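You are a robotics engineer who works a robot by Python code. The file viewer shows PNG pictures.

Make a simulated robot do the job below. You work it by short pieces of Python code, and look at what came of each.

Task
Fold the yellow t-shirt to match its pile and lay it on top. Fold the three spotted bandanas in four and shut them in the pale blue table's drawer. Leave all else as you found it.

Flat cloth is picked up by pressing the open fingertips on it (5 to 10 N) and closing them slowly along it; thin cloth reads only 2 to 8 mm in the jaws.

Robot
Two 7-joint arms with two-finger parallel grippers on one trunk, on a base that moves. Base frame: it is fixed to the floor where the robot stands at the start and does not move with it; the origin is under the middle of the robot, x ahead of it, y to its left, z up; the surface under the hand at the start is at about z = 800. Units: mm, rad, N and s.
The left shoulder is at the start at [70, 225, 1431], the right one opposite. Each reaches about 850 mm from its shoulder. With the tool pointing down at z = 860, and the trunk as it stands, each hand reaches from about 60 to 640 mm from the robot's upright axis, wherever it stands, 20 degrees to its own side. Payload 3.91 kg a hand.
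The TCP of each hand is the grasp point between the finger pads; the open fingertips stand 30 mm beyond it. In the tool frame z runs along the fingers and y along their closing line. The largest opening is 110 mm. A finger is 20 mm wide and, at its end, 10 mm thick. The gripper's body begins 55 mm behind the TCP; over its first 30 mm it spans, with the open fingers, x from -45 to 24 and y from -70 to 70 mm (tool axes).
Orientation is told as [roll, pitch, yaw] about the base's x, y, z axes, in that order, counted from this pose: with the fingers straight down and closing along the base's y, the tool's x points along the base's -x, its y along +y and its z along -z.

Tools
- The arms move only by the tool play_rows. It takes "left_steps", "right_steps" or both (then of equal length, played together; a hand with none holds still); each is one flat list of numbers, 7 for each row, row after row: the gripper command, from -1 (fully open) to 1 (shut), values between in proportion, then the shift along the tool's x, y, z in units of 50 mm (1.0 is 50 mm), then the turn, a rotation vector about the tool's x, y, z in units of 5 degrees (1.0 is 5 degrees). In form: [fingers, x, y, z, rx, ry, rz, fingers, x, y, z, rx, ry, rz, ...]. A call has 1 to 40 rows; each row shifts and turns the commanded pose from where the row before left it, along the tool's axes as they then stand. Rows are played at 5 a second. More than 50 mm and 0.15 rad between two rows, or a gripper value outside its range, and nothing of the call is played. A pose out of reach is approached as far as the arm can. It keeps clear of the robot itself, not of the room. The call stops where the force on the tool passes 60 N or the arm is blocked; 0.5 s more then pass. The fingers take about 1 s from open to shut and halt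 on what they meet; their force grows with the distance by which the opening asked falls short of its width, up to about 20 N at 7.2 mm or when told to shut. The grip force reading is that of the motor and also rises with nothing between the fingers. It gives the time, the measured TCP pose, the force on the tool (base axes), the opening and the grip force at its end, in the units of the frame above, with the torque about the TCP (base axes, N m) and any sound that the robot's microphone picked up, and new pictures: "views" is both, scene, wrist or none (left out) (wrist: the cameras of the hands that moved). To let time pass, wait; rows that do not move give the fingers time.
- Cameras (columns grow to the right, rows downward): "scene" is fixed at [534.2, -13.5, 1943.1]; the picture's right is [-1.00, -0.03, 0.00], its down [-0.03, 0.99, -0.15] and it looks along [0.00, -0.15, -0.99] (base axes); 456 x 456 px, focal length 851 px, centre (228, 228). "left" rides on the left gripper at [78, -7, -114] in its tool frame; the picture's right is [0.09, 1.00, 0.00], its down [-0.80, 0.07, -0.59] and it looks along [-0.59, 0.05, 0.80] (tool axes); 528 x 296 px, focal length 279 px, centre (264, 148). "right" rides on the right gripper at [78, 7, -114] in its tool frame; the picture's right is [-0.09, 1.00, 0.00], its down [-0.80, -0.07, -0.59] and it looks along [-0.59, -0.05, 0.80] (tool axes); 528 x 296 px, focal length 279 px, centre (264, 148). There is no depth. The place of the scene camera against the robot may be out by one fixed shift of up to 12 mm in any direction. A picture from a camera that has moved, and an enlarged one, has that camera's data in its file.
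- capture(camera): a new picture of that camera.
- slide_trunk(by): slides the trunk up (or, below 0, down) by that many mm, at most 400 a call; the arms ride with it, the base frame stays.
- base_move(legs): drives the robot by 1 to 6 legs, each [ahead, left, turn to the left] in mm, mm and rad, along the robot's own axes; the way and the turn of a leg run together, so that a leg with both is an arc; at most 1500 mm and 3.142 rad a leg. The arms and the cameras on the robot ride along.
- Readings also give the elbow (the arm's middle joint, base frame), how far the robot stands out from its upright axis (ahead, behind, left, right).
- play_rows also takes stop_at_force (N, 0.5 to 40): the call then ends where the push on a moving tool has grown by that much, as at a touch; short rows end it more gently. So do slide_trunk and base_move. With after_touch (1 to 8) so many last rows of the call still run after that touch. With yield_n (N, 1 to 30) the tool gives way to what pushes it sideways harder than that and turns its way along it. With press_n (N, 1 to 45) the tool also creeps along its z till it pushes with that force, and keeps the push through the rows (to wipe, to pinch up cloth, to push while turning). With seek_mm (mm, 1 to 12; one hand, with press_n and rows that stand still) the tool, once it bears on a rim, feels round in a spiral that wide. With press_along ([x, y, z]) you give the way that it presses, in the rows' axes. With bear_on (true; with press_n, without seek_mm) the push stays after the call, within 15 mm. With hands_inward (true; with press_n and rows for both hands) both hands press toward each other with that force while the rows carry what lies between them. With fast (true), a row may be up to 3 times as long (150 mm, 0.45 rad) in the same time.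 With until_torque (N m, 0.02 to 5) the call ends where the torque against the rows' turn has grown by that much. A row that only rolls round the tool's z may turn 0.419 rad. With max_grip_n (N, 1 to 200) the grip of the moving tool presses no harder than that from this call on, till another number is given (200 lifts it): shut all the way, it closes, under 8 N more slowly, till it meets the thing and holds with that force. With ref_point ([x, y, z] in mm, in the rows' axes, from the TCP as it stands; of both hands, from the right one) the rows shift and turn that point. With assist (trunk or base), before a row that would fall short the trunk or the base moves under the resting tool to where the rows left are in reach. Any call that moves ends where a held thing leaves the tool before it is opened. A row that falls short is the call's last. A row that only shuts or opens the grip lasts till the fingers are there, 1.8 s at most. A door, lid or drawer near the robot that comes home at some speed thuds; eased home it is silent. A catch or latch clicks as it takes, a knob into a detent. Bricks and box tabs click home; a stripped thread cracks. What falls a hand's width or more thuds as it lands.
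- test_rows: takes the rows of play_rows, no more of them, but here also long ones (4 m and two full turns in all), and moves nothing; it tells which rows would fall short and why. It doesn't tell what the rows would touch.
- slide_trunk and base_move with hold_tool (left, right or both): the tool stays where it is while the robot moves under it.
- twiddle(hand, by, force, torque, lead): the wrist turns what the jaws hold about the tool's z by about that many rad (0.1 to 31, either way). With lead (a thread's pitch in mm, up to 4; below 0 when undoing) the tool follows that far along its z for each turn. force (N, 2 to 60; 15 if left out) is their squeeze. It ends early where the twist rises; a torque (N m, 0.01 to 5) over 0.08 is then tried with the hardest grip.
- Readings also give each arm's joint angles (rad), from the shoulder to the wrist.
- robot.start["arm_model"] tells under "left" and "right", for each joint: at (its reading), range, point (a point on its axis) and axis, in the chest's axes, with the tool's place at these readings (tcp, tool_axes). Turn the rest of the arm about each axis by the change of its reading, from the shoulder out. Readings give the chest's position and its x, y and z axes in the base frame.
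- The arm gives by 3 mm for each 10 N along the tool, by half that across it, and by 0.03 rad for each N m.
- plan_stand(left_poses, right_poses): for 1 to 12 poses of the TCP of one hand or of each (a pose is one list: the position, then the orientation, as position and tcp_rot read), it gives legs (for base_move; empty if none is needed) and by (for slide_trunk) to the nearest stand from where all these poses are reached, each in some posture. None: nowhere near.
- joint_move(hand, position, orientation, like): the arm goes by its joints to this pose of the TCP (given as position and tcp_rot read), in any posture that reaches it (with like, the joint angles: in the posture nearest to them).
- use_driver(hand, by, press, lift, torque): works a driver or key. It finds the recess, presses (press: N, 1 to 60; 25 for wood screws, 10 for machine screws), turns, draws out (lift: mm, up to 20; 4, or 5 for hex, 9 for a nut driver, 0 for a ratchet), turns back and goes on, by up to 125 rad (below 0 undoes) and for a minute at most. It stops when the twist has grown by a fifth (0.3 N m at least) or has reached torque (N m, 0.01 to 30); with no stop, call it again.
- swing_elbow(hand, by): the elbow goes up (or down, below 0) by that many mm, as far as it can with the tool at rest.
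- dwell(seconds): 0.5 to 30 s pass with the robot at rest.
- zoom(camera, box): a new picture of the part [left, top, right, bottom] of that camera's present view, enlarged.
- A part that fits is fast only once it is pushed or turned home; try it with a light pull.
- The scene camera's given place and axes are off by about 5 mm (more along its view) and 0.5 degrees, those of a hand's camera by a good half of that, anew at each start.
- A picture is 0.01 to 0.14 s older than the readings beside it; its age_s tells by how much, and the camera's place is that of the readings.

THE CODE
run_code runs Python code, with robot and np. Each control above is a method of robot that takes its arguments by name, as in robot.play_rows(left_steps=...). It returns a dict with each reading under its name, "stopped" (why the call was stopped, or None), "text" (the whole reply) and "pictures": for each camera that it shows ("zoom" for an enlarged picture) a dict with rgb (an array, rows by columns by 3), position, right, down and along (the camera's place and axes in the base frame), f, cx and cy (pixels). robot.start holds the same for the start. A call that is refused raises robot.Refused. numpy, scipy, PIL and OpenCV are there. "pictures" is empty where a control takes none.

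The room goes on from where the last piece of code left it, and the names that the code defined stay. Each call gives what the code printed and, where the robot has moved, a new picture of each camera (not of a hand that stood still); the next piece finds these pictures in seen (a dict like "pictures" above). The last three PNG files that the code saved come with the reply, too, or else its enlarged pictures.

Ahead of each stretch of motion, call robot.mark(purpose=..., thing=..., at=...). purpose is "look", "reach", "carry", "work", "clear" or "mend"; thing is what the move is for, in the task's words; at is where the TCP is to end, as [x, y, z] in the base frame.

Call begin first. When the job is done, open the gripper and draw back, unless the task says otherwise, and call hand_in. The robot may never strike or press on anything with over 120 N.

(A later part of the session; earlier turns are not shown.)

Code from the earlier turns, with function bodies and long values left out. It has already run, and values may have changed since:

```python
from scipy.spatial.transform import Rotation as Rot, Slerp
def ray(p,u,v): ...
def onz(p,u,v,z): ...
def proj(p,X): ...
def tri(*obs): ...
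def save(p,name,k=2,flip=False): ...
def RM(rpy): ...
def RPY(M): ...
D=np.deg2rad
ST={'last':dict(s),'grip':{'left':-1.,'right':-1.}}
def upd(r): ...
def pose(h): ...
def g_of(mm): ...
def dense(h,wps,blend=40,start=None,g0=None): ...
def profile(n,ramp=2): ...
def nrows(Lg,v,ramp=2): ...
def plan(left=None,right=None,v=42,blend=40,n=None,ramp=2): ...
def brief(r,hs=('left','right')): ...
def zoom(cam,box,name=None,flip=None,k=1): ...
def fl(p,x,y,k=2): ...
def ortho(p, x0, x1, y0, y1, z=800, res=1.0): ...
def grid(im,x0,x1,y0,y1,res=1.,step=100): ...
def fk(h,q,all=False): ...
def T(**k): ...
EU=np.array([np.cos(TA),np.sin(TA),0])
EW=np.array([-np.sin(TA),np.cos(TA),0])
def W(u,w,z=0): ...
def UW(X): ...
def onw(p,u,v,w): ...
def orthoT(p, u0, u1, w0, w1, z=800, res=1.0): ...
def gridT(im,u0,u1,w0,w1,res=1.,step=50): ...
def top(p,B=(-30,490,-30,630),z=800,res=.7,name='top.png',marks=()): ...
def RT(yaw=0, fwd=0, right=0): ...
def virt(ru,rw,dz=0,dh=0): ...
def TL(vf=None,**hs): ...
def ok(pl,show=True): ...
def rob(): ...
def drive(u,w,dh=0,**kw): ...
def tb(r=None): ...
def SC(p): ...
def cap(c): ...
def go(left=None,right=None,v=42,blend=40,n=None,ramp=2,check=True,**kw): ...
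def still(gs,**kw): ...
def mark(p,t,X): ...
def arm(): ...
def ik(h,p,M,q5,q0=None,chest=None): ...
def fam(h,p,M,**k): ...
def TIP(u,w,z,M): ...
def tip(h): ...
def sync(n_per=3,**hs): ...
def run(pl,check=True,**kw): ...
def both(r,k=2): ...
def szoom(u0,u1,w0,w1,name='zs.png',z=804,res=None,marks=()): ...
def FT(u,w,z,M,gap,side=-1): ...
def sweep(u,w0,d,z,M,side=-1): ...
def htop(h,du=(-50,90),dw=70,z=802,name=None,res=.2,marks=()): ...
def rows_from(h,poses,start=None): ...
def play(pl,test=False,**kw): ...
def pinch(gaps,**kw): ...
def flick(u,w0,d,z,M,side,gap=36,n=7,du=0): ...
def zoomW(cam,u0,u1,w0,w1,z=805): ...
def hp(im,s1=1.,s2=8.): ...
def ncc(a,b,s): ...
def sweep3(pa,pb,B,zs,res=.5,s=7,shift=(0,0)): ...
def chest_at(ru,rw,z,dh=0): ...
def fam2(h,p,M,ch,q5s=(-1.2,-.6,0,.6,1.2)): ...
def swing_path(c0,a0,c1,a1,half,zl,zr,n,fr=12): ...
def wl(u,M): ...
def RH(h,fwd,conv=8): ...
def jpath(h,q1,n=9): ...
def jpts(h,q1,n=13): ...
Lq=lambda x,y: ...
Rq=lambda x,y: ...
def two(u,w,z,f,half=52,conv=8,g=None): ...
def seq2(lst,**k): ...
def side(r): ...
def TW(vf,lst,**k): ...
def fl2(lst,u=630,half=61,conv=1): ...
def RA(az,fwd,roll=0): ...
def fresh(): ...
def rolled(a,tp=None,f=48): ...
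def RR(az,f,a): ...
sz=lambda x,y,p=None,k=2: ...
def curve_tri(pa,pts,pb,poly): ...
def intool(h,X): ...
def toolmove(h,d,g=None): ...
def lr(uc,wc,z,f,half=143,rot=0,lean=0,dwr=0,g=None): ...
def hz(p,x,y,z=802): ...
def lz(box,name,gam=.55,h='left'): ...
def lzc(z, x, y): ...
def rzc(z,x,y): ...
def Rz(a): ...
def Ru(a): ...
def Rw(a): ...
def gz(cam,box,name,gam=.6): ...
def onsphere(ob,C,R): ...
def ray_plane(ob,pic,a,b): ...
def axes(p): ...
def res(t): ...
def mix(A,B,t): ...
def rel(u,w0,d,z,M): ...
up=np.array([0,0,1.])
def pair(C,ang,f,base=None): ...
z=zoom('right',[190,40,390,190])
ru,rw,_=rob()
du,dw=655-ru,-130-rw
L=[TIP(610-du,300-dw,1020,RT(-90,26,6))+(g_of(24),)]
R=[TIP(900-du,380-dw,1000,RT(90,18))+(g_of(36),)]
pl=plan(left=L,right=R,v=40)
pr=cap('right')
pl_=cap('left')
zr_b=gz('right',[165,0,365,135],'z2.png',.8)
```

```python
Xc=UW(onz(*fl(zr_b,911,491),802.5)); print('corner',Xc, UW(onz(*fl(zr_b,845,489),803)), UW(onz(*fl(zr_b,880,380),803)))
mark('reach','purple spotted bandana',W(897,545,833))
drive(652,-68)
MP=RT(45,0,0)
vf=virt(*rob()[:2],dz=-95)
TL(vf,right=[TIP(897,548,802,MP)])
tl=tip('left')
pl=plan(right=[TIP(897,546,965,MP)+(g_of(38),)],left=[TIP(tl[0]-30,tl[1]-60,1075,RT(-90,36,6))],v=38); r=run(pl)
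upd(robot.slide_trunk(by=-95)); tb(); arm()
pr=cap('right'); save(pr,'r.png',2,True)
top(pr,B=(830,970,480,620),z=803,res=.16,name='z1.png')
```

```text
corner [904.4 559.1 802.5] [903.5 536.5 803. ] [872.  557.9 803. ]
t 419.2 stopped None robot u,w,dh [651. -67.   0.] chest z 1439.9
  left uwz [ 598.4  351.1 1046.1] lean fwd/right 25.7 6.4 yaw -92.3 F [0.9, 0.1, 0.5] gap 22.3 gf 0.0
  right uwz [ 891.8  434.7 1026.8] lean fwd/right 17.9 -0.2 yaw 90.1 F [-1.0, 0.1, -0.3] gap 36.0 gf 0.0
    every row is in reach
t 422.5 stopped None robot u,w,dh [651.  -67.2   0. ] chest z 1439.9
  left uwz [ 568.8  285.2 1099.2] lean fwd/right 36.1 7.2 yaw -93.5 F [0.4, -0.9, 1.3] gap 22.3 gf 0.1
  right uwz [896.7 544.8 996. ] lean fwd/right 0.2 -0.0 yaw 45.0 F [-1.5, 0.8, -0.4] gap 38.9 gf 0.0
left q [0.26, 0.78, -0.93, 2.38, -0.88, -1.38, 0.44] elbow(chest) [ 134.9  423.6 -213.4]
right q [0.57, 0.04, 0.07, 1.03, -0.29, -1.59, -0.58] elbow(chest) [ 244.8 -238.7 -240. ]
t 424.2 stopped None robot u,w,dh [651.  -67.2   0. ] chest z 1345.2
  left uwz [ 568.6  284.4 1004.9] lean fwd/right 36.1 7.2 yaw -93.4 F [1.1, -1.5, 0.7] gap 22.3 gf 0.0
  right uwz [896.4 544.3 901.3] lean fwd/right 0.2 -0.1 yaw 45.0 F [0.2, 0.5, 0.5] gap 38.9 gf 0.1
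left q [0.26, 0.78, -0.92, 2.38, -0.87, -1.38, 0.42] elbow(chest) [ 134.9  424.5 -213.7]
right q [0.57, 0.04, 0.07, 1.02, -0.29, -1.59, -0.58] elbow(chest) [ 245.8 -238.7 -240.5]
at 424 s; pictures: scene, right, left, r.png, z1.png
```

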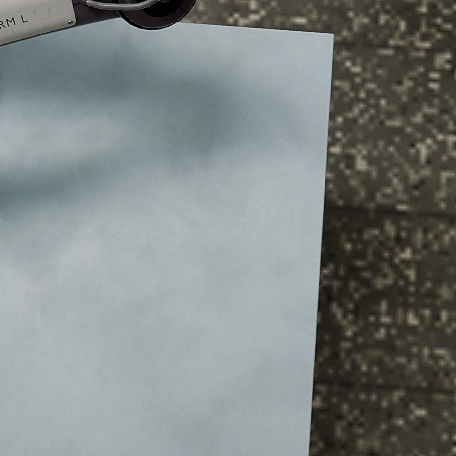

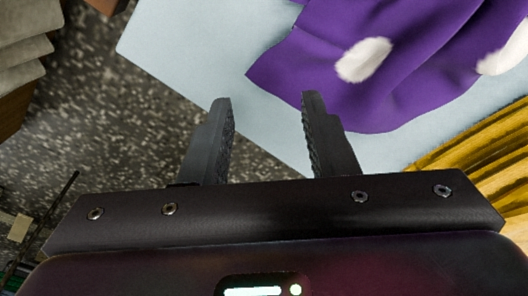

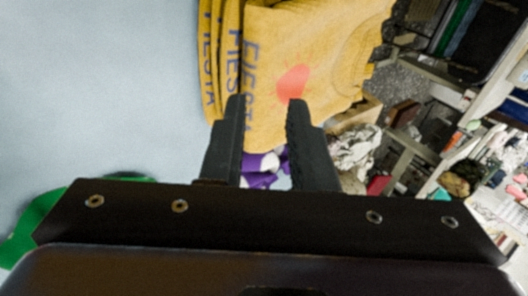

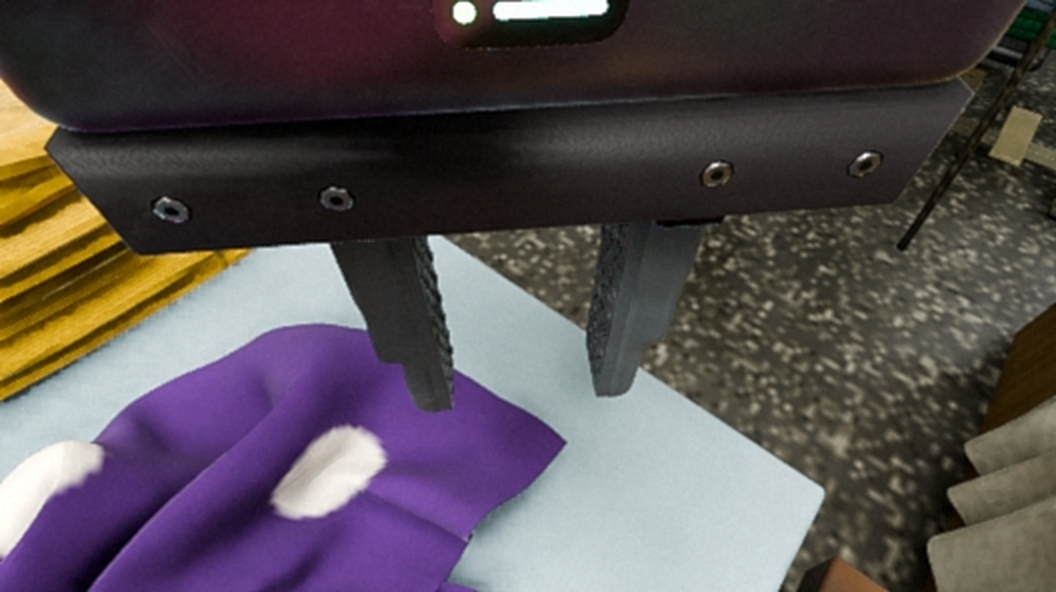

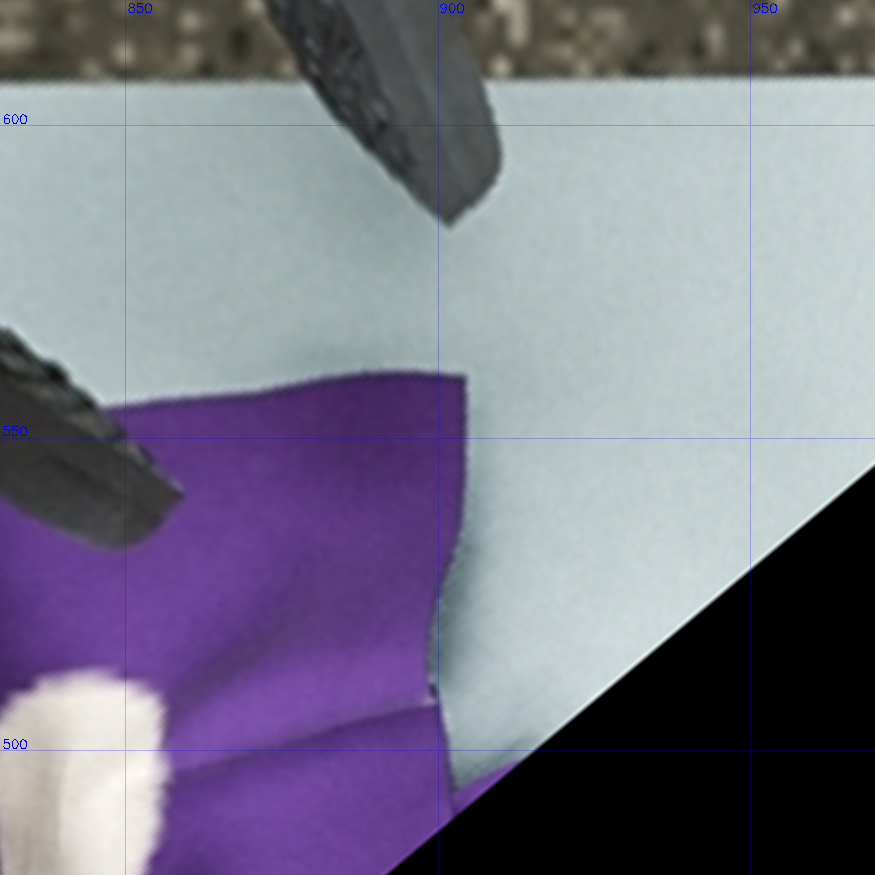

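```python
dg=(EU+EW)/np.sqrt(2)
MPt=Rot.from_rotvec(np.cross(up,dg)*D(1.5)).as_matrix()@MP
yy=MPt[:,1]*np.sign(MPt[:,1]@dg); print('outer finger lower by',-yy[2]*48)
c=np.array([904.4,560])-17.5*np.array([.707,.707])
pl=plan(right=[TIP(c[0],c[1],806,MPt)],v=20); r=run(pl)
r=pinch({'right':39},force=7,n_wait=5)
gz('right',[215,35,325,135],'z1.png',.7);
```

```text
outer finger lower by 1.2564935187779114
t 425.7 stopped None robot u,w,dh [651.  -67.2   0. ] chest z 1345.2
  left uwz [ 568.6  285.3 1004.3] lean fwd/right 36.1 7.2 yaw -93.4 F [0.8, -1.6, 0.8] gap 22.3 gf 0.0
  right uwz [893.8 548.  835. ] lean fwd/right -1.1 -0.9 yaw 44.9 F [0.0, 0.0, 0.2] gap 38.9 gf 0.2
left q [0.26, 0.78, -0.93, 2.38, -0.86, -1.38, 0.43] elbow(chest) [ 135.   424.7 -212.7]
right q [0.65, 0.06, 0.02, 0.72, -0.25, -1.38, -0.59] elbow(chest) [ 263.2 -243.8 -225.2]
t 434.3 stopped None robot u,w,dh [651.  -67.2   0. ] chest z 1345.2
  left uwz [ 568.2  284.7 1004.4] lean fwd/right 36.1 7.3 yaw -93.4 F [0.8, -1.5, 0.9] gap 22.3 gf 0.0
  right uwz [892.5 549.1 831.1] lean fwd/right -1.3 -0.8 yaw 45.2 F [-0.3, -1.6, 6.7] gap 2.4 gf 3.9
left q [0.26, 0.78, -0.93, 2.38, -0.86, -1.38, 0.42] elbow(chest) [ 136.3  424.3 -212.7]
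right q [0.68, 0.06, 0.01, 0.66, -0.24, -1.36, -0.6] elbow(chest) [ 270.4 -243.8 -220.6]
at 434 s; pictures: scene, right, r.png, z1.png
```

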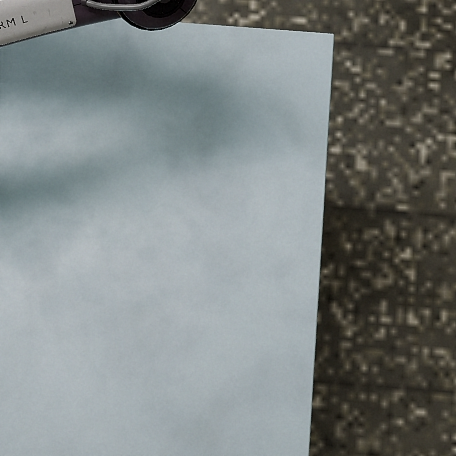

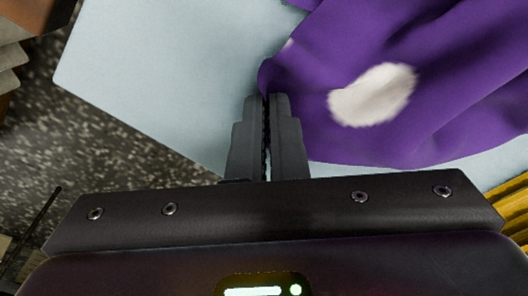

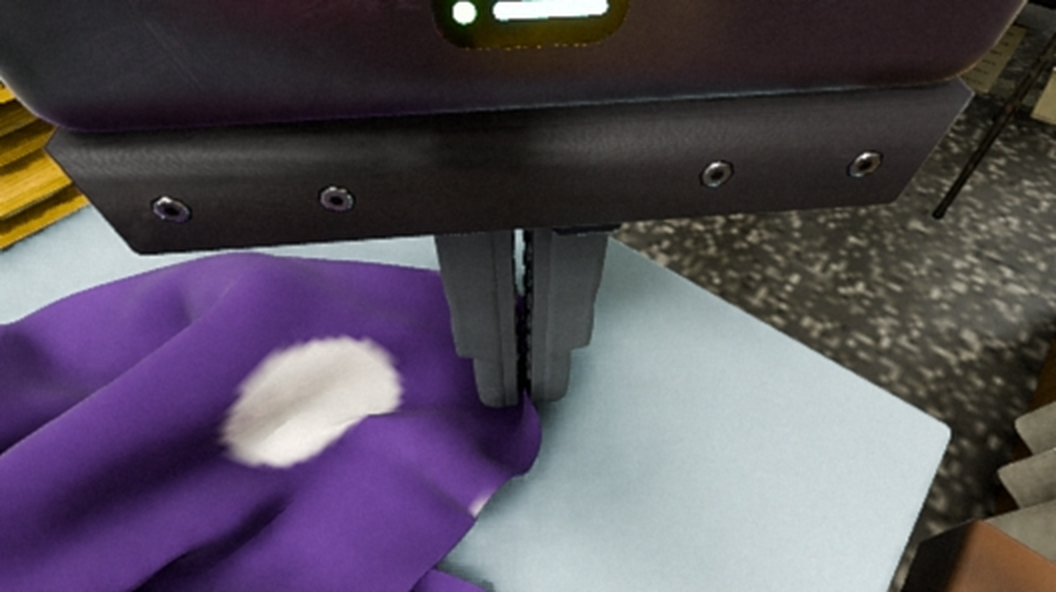

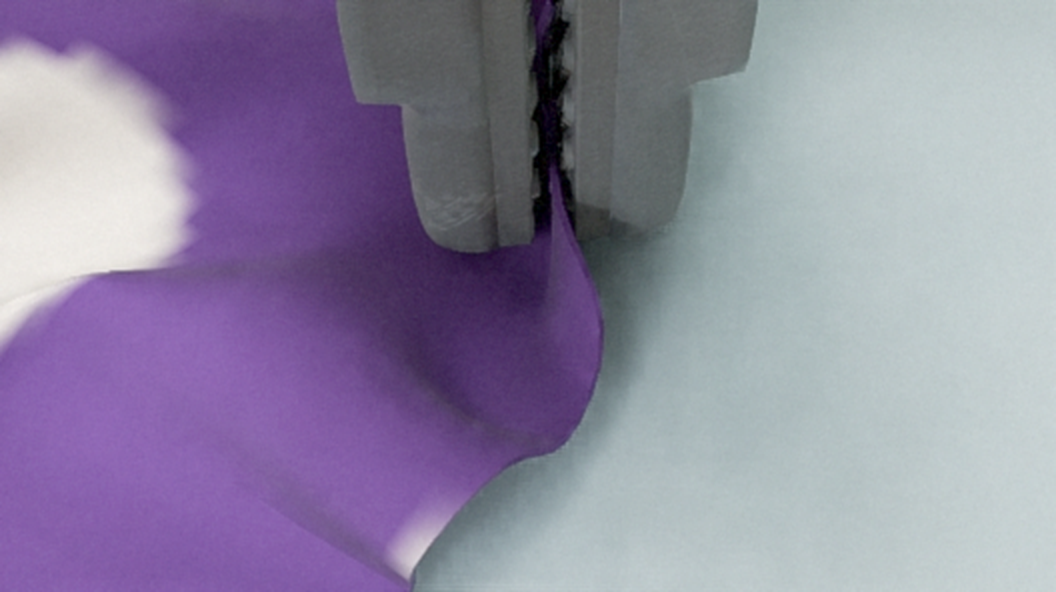

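```python
mark('carry','purple spotted bandana',W(860,390,1310))
pl=plan(right=[TIP(890,540,860,RT(52,3)),TIP(878,490,1000,RT(80,18))],v=34); r=run(pl,views='wrist'); save(r['pictures']['right'],'z1.png',2,True)
upd(robot.slide_trunk(by=95)); tb()
pl=plan(right=[TIP(868,455,1200,RT(90,38)),TIP(860,420,1300,RT(90,56))],v=36); r=run(pl,views='wrist'); both(r); save(cap('left'),'l.png',2,True)
```

```text
t 436.7 stopped None robot u,w,dh [651.  -67.2   0. ] chest z 1345.2
  left uwz [ 568.3  285.1 1004.2] lean fwd/right 36.1 7.3 yaw -93.4 F [0.9, -0.9, 0.3] gap 22.3 gf 0.0
  right uwz [ 878.5  478.4 1028.2] lean fwd/right 18.3 -0.1 yaw 80.1 F [0.2, 0.9, -2.7] gap 2.2 gf 3.3
left q [0.26, 0.78, -0.93, 2.38, -0.86, -1.38, 0.42] elbow(chest) [ 135.9  424.3 -213.6]
right q [0.28, -0.14, 0.24, 1.81, -0.7, -1.77, -0.96] elbow(chest) [ 166.2 -186.9 -280.8]
t 438.8 stopped None robot u,w,dh [651.  -67.2   0. ] chest z 1440.4
  left uwz [ 568.3  285.5 1099. ] lean fwd/right 36.1 7.2 yaw -93.4 F [1.3, -0.8, 0.8] gap 22.3 gf 0.1
  right uwz [ 879.1  479.6 1122. ] lean fwd/right 18.2 -0.1 yaw 80.0 F [-0.5, 0.0, -2.0] gap 2.2 gf 3.2
t 443.4 stopped None robot u,w,dh [651.  -67.2   0. ] chest z 1439.9
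  left uwz [ 569.2  285.2 1099.4] lean fwd/right 36.1 7.2 yaw -93.4 F [0.9, -0.4, 0.5] gap 22.3 gf 0.2
  right uwz [ 860.9  396.1 1316.9] lean fwd/right 55.7 -0.1 yaw 90.0 F [-2.9, 0.7, -2.1] gap 2.2 gf 2.9
left q [0.25, 0.78, -0.92, 2.38, -0.86, -1.38, 0.42] elbow(chest) [ 133.8  424.1 -214.7]
right q [0.52, 0.85, -0.84, 2.52, 1.45, -1.69, -1.91] elbow(chest) [ 181.7 -440.5 -174.2]
at 444 s; pictures: scene, right, left, z1.png, r.png, l.png
```

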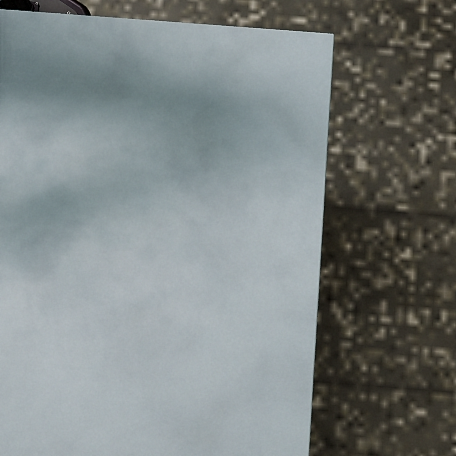

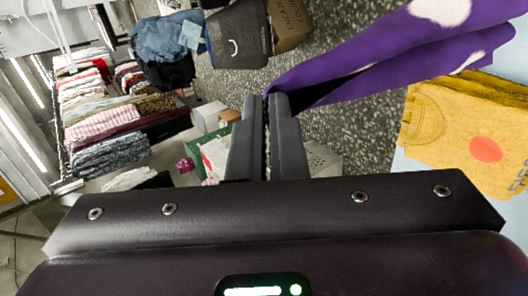

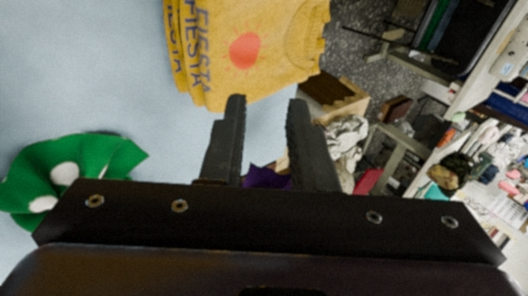

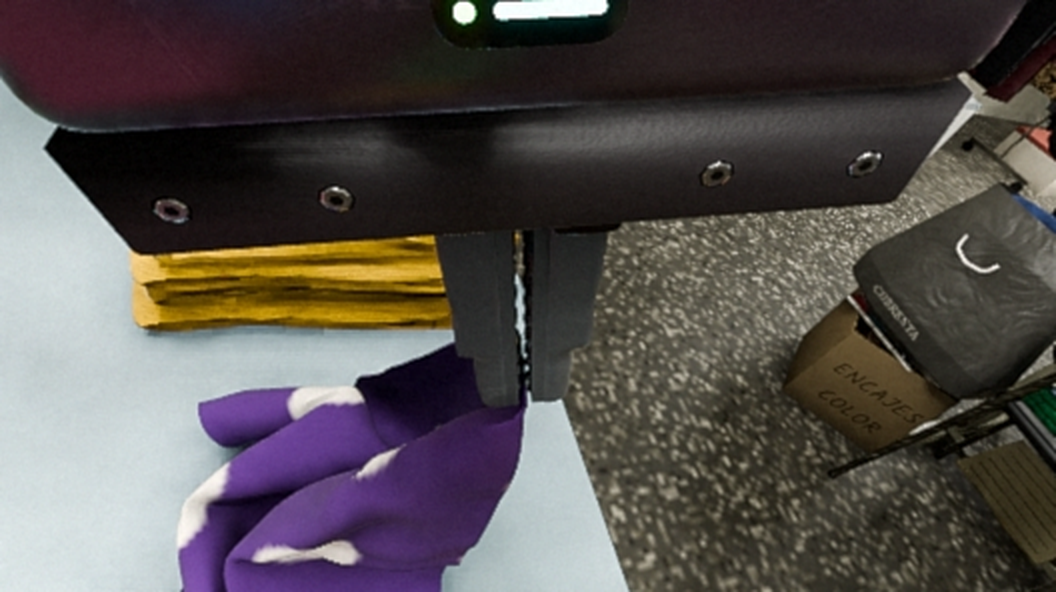

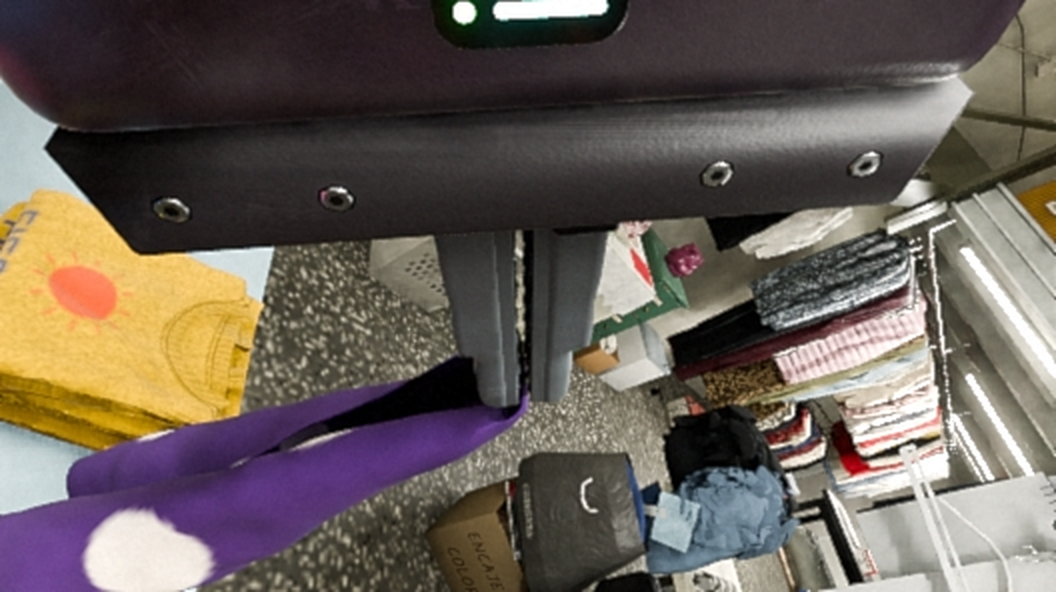

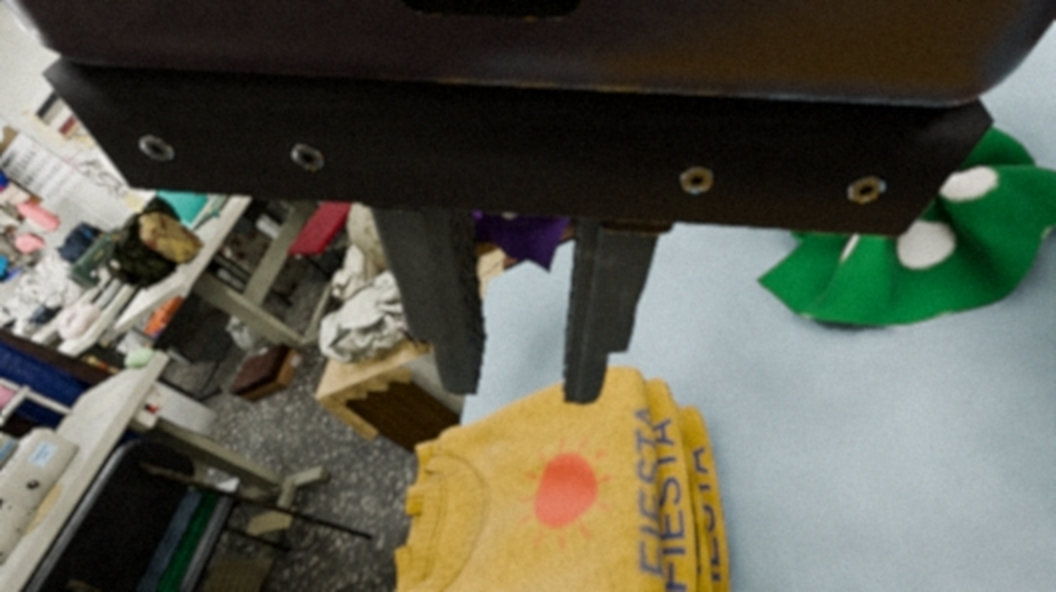

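```python
def legs_to(pts):
    x,y,h=ST['last']['robot x, y, heading']; out=[]; cur=np.array([x,y]); Rm=np.array([[np.cos(h),np.sin(h)],[-np.sin(h),np.cos(h)]])
    for u,w in pts:
        n=W(u,w)[:2]; b=Rm@(n-cur); out.append([float(b[0]),float(b[1]),0.]); cur=n
    r=upd(robot.base_move(legs=out)); tb(r); return r
mark('carry','purple spotted bandana',W(320,210,1270))
legs_to([(600,-240),(228,-300)])
ML=RA(25,74)
pl=plan(right=[TIP(325,235,1250,RT(90,44))],left=[TIP(170,95,1010,ML)+(g_of(30),)],v=36); r=run(pl,views='wrist'); both(r)
zs=gz('scene',[0,0,260,260],'z3.png',.8)
```

```text
t 448.2 stopped None robot u,w,dh [ 228.9 -297.5    0.2] chest z 1439.9
  left uwz [ 145.8   52.3 1099.6] lean fwd/right 36.1 7.2 yaw -93.2 F [1.2, -1.4, 0.2] gap 22.3 gf 0.1
  right uwz [ 436.9  164.6 1317.2] lean fwd/right 55.9 -0.3 yaw 90.4 F [-1.4, -1.6, -3.3] gap 2.2 gf 3.2
t 452.2 stopped None robot u,w,dh [ 228.9 -297.5    0.2] chest z 1439.9
  left uwz [ 157.7   68.8 1018. ] lean fwd/right 72.3 55.9 yaw -25.1 F [0.7, -1.7, -0.8] gap 28.3 gf 0.1
  right uwz [ 325.1  214.  1271.8] lean fwd/right 43.9 -0.0 yaw 90.0 F [-1.2, -2.3, -0.9] gap 2.2 gf 3.5
left q [0.56, 0.76, -2.05, 1.88, 1.21, -0.34, 0.64] elbow(chest) [ 180.6  418.6 -198.2]
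right q [0.71, 0.51, -1.01, 2.17, 1.01, -1.82, -1.48] elbow(chest) [ 250.2 -357.1 -197.3]
at 453 s; pictures: scene, right, left, l.png, r.png, z3.png
```

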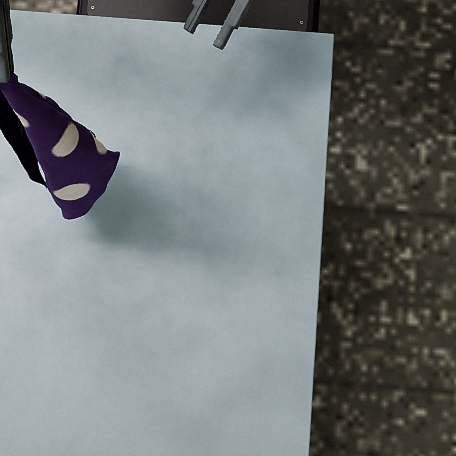

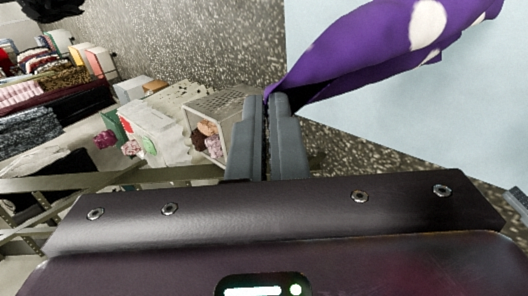

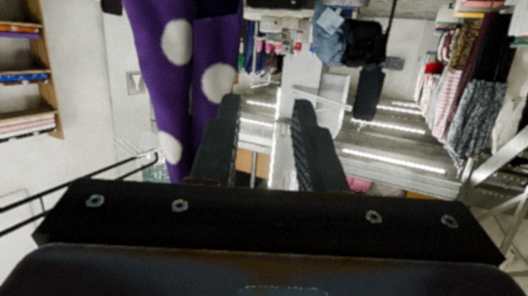

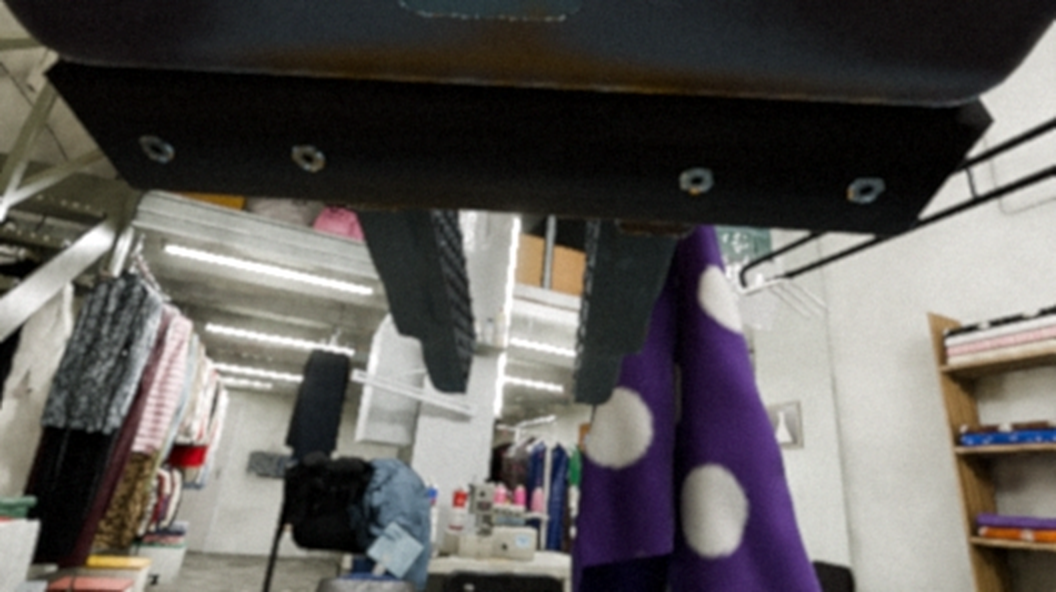

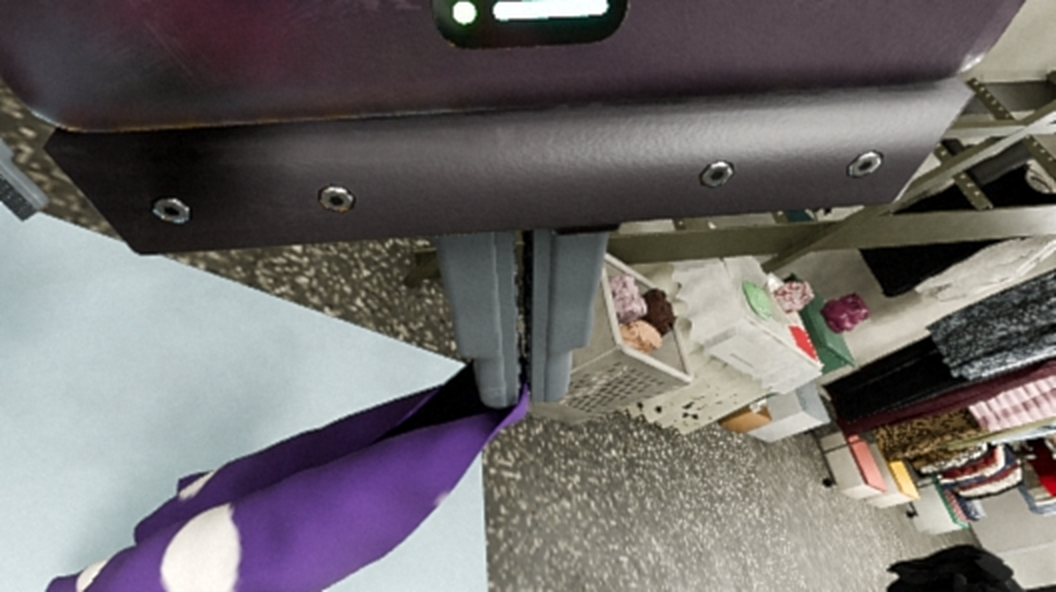

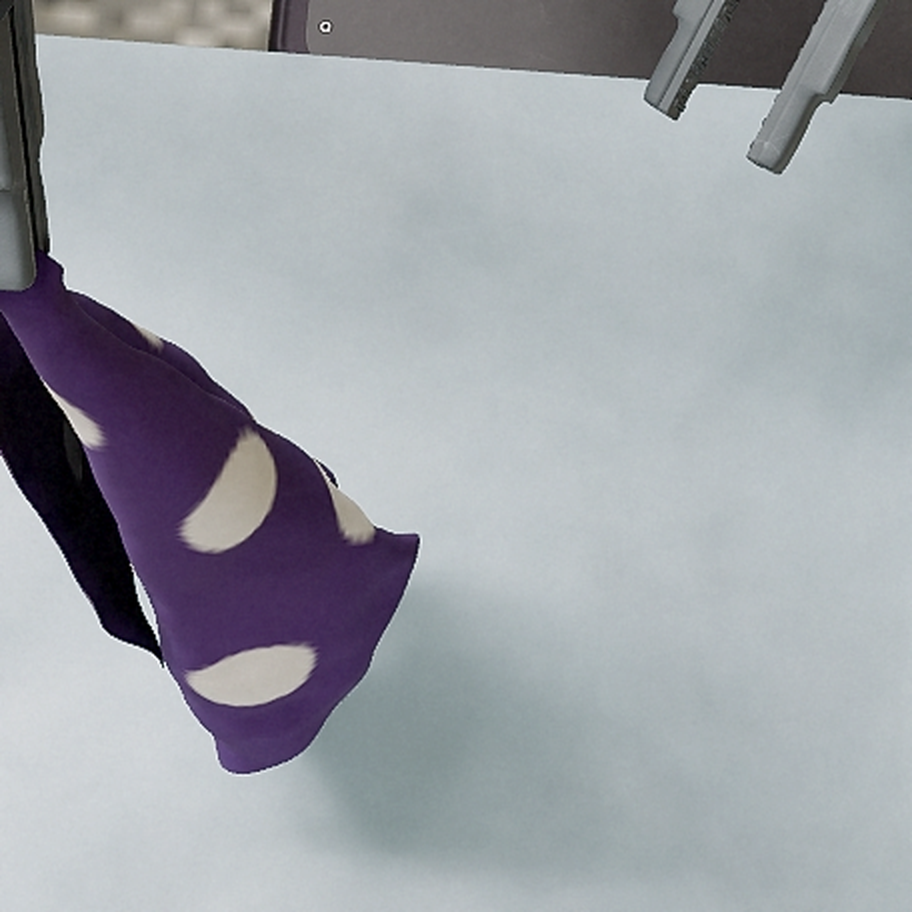

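```python
zl=gz('left',[110,0,270,150],'z1.png',.55); zr=gz('right',[260,0,520,120],'z2.png',.7); zs=gz('scene',[0,70,150,225],'z3.png',.55)
```

```text
at 456 s; pictures: z1.png, z2.png, z3.png
```

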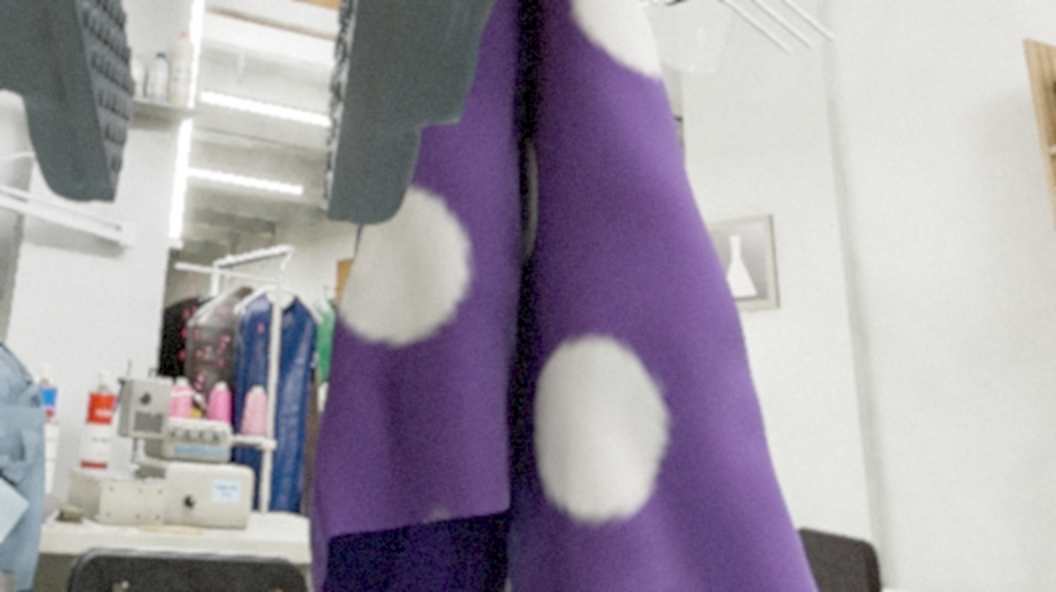

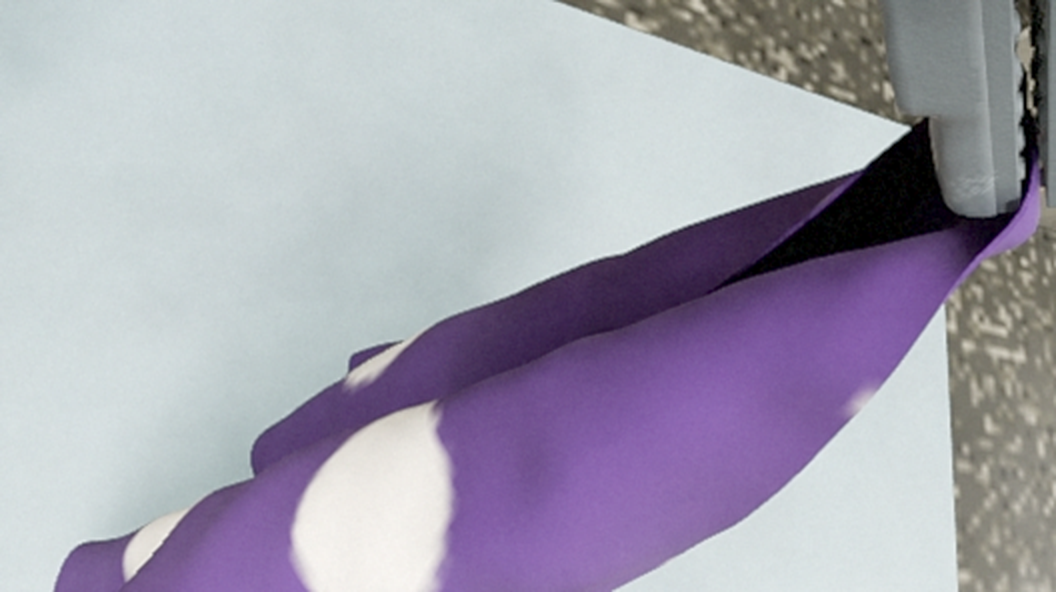

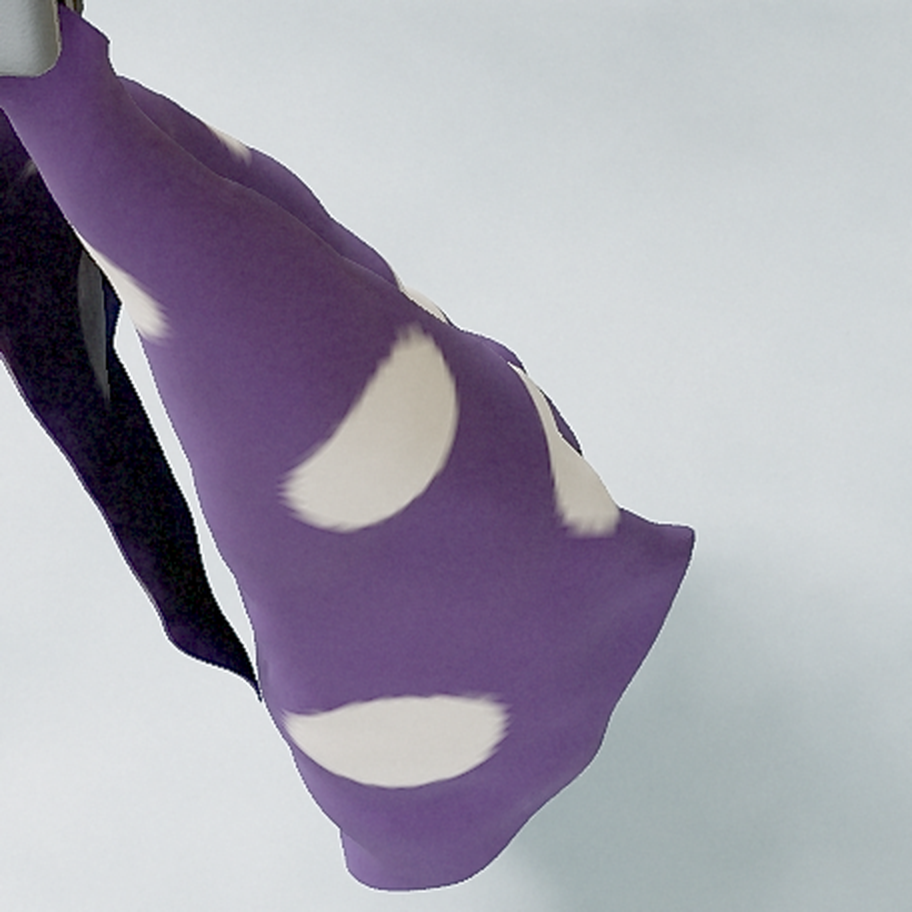

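```python
for az,f,z in ((-60,48,1240),(-75,48,1240),(-60,54,1240),(-85,52,1235)):
    M=RA(az,f); print(az,f); ok(plan(right=[TIP(300,235,z,M)],v=36)); fam2('right',*TIP(300,235,z,M),chest_at(229,-297,1440),q5s=(-.6,0,.6,1.2))
```

```text
-60 48
    12 rows: right hand would fall short: row 10, 11 (row 10: the arm would meet the robot's body; short by 1.0 mm and 0.087 rad; another posture of the arm reaches the last pose)
   q5 -0.6: q1 0.64 q2 -0.93 q4 2.01 q6 -1.99 q7 -0.99 X | q5 0.0: q1 0.41 q2 -0.73 q4 2.03 q6 -1.96 q7 -1.29 X | q5 0.6: q1 0.36 q2 -0.48 q4 2.01 q6 -1.99 q7 -1.59 X | q5 1.2: q1 0.42 q2 -0.17 q4 1.94 q6 -2.13 q7 -1.86 X
-75 48
    12 rows: right hand would fall short: row 8, 9, 10, 11 (row 8: the arm would meet the robot's body; short by 2.0 mm and 0.105 rad; another posture of the arm reaches the last pose)
   q5 -0.6: q1 0.87 q2 -0.88 q4 1.86 q6 -2.17 q7 -1.19 X | q5 0.0: q1 0.59 q2 -0.70 q4 1.88 q6 -2.13 q7 -1.50 X | q5 0.6: q1 0.50 q2 -0.44 q4 1.86 q6 -2.17 q7 -1.81 X | q5 1.2: q1 0.53 q2 -0.11 q4 1.77 q6 -2.35 q7 -2.09 X
-60 54
    13 rows: right hand would fall short: row 11, 12 (row 11: the arm would meet the robot's body; short by 2.0 mm and 0.105 rad; another posture of the arm reaches the last pose)
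   q5 -0.6: q1 0.77 q2 -1.01 q4 2.03 q6 -1.97 q7 -1.12 X | q5 0.0: q1 0.46 q2 -0.84 q4 2.05 q6 -1.93 q7 -1.41 X | q5 0.6: q1 0.37 q2 -0.60 q4 2.03 q6 -1.97 q7 -1.71 X | q5 1.2: q1 0.39 q2 -0.29 q4 1.96 q6 -2.10 q7 -1.98 X
-85 52
    13 rows: right hand would fall short: row 8, 9, 10, 11, 12 (row 8: the arm would meet the robot's body; short by 2.0 mm and 0.105 rad; another posture of the arm reaches the last pose)
   q5 -0.6: q1 1.02 q2 -0.84 q4 1.73 q6 -2.27 q7 -1.34 X | q5 0.0: q1 0.70 q2 -0.69 q4 1.76 q6 -2.22 q7 -1.67 X | q5 0.6: q1 0.58 q2 -0.45 q4 1.73 q6 -2.27 q7 -2.00 X | q5 1.2: q1 0.58 q2 -0.11 q4 1.63 q6 -2.47 q7 -2.30 X
at 456 s; pictures: scene
```

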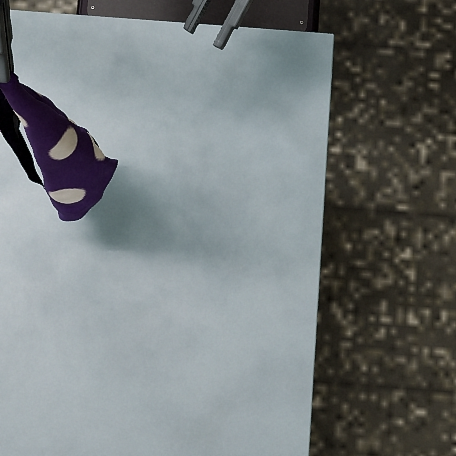

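```python
ML=RA(18,62)
mark('reach','purple spotted bandana',TIP(300,190,965,ML)[0])
pl=plan(left=[TIP(268,125,950,ML)+(g_of(40),)],v=34); r=run(pl,views='wrist'); both(r)
zl2=gz('left',[150,0,350,170],'z1.png',.55); zr=gz('right',[340,0,528,120],'z2.png',.7)
```

```text
t 457.7 stopped None robot u,w,dh [ 228.9 -297.5    0.2] chest z 1439.5
  left uwz [260.4 100.5 964.1] lean fwd/right 60.9 29.4 yaw -18.1 F [1.2, -1.5, -0.7] gap 39.4 gf 0.1
  right uwz [ 327.   213.7 1271.9] lean fwd/right 43.9 -0.0 yaw 90.0 F [-1.2, -2.5, -1.0] gap 2.2 gf 2.9
left q [0.49, 0.38, -1.86, 1.59, 1.07, -0.72, 0.66] elbow(chest) [ 195.1  318.1 -255. ]
right q [0.71, 0.51, -1.01, 2.18, 1.01, -1.82, -1.48] elbow(chest) [ 249.9 -357.1 -196.5]
at 458 s; pictures: scene, left, l.png, z1.png, z2.png
```

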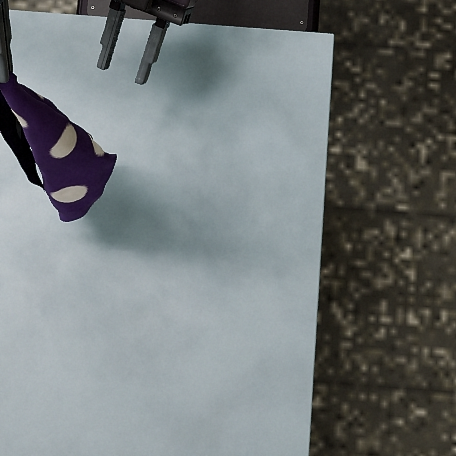

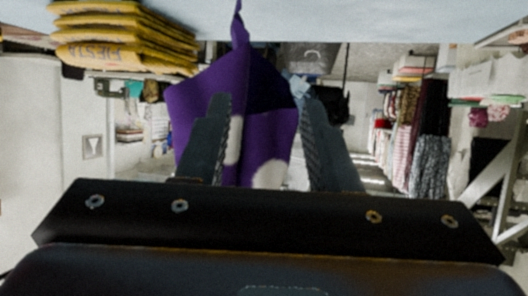

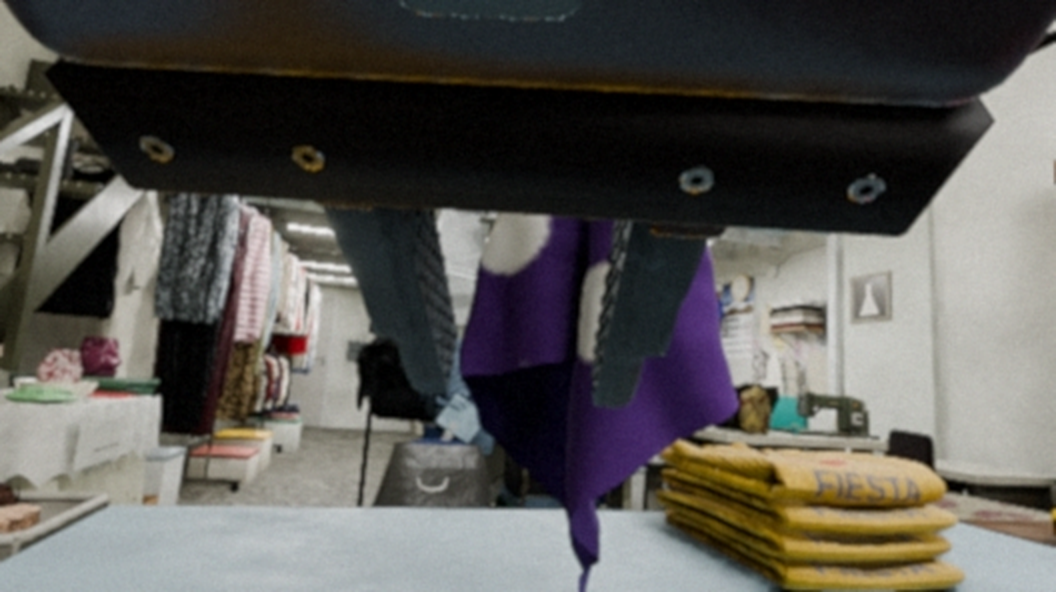

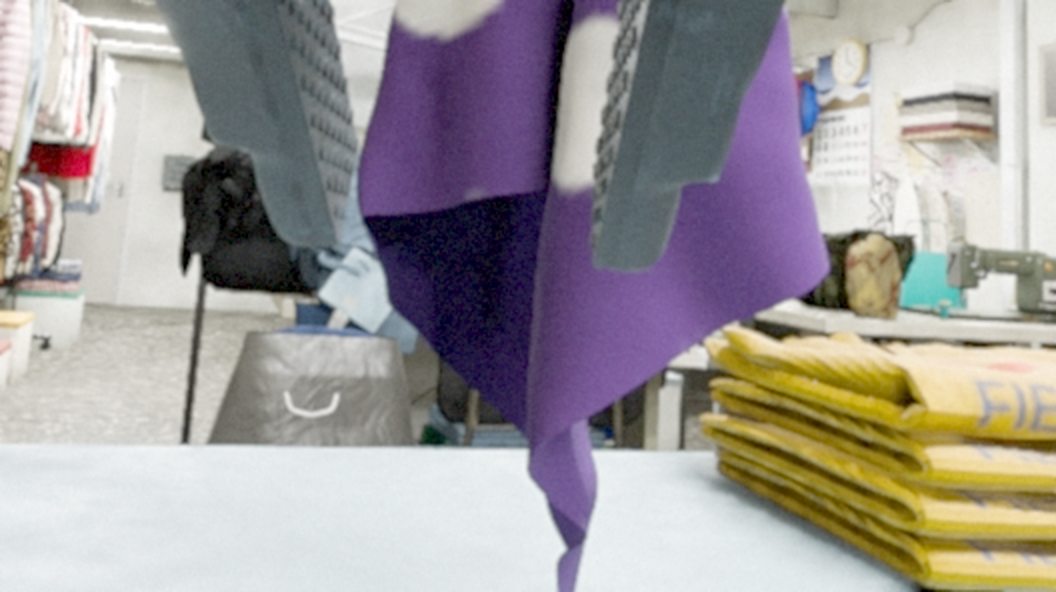

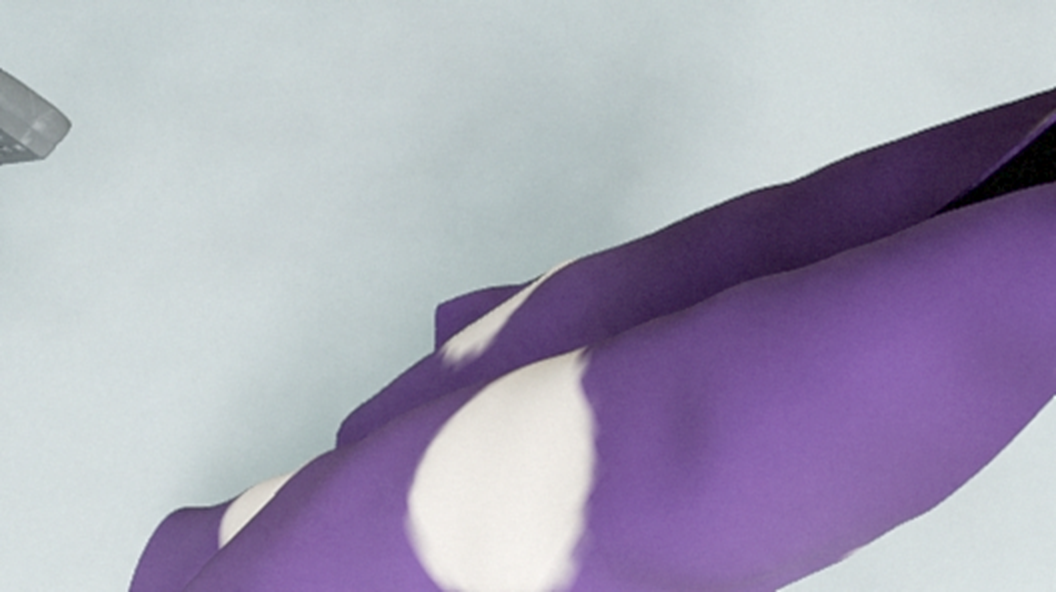

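```python
p,M=pose('right'); apex=p+18*M[:,2]
for nm,a,b in (('mark',(435,515),(472,196)),('bend',(330,537),(364,217)),('groove',(508,511),(546,190)),('spotbot',(395,345),(440,40)),('rspot',(592,522),(578,193))):
    X,e=tri(fl(zl,*a),fl(zl2,*b)); print(nm,UW(X),np.round(e,1),'from apex',round(np.linalg.norm(X-apex)))
zs=gz('scene',[0,70,150,225],'z3.png',.55)
for nm,a,b in (('rlobe',(828,275),(170,640)),('rlobe2',(828,275),(260,700))):
    X,e=tri(fl(zl2,*a),(zs,b[0]/2,b[1]/2)); print(nm,UW(X),np.round(e,1),round(np.linalg.norm(X-apex)))
```

```text
mark [293.6 227.3 954.1] [0.6 0.6] from apex 307
bend [265.6 235.3 946.4] [0.4 0.4] from apex 319
groove [312.1 219.6 957. ] [0.7 0.7] from apex 302
spotbot [282.3 232.7 997.6] [0.2 0.2] from apex 265
rspot [306.9 180.1 956.9] [0.8 0.8] from apex 306
rlobe [390.8 244.9 932.3] [23.8 23.8] 333
rlobe2 [380.8 249.1 929.7] [34.8 34.8] 334
at 458 s; pictures: z3.png
```

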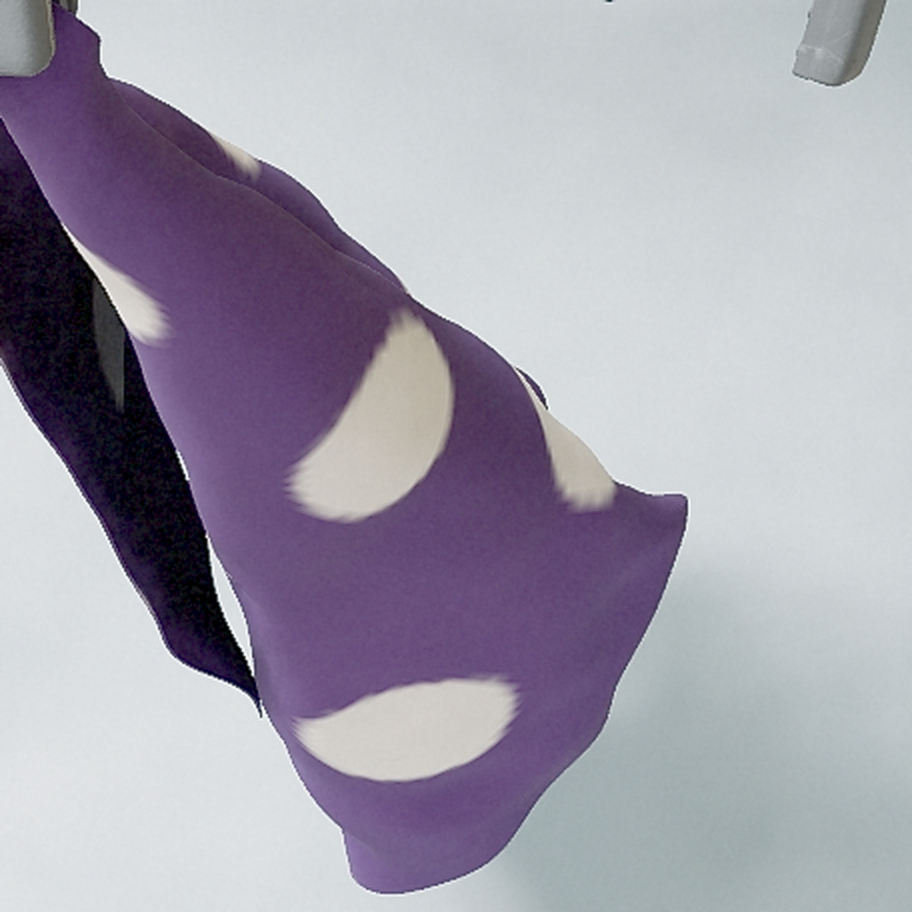

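```python
for az,f,a in ((10,42,85),(20,42,85),(15,40,70),(25,42,90)):
    M=RR(az,f,-a); print(az,f,a,'cam dir',np.round([M[:,0]@EU,M[:,0]@EW,M[2,0]],2)); ok(plan(right=[TIP(320,240,1245,M)],v=40))
fam2('right',*TIP(320,240,1245,RR(20,42,-85)),chest_at(229,-297,1440),q5s=(-.6,0,.6,1.2))
```

```text
10 42 85 cam dir [0.2 0.7 0.7]
    14 rows: every row is in reach
20 42 85 cam dir [0.3 0.7 0.7]
    13 rows: every row is in reach
15 40 70 cam dir [0.5 0.6 0.6]
    11 rows: every row is in reach
25 42 90 cam dir [0.3 0.7 0.7]
    13 rows: every row is in reach
   q5 -0.6: q1 0.48 q2 0.10 q4 2.04 q6 -1.97 q7 -1.71 | q5 0.0: q1 0.61 q2 0.31 q4 2.06 q6 -1.94 q7 -2.00 | q5 0.6: q1 0.84 q2 0.45 q4 2.04 q6 -1.97 q7 -2.30 | q5 1.2: q1 0.13 q2 -1.29 q4 1.97 q6 -0.16 q7 1.70 X
at 458 s; pictures: scene
```

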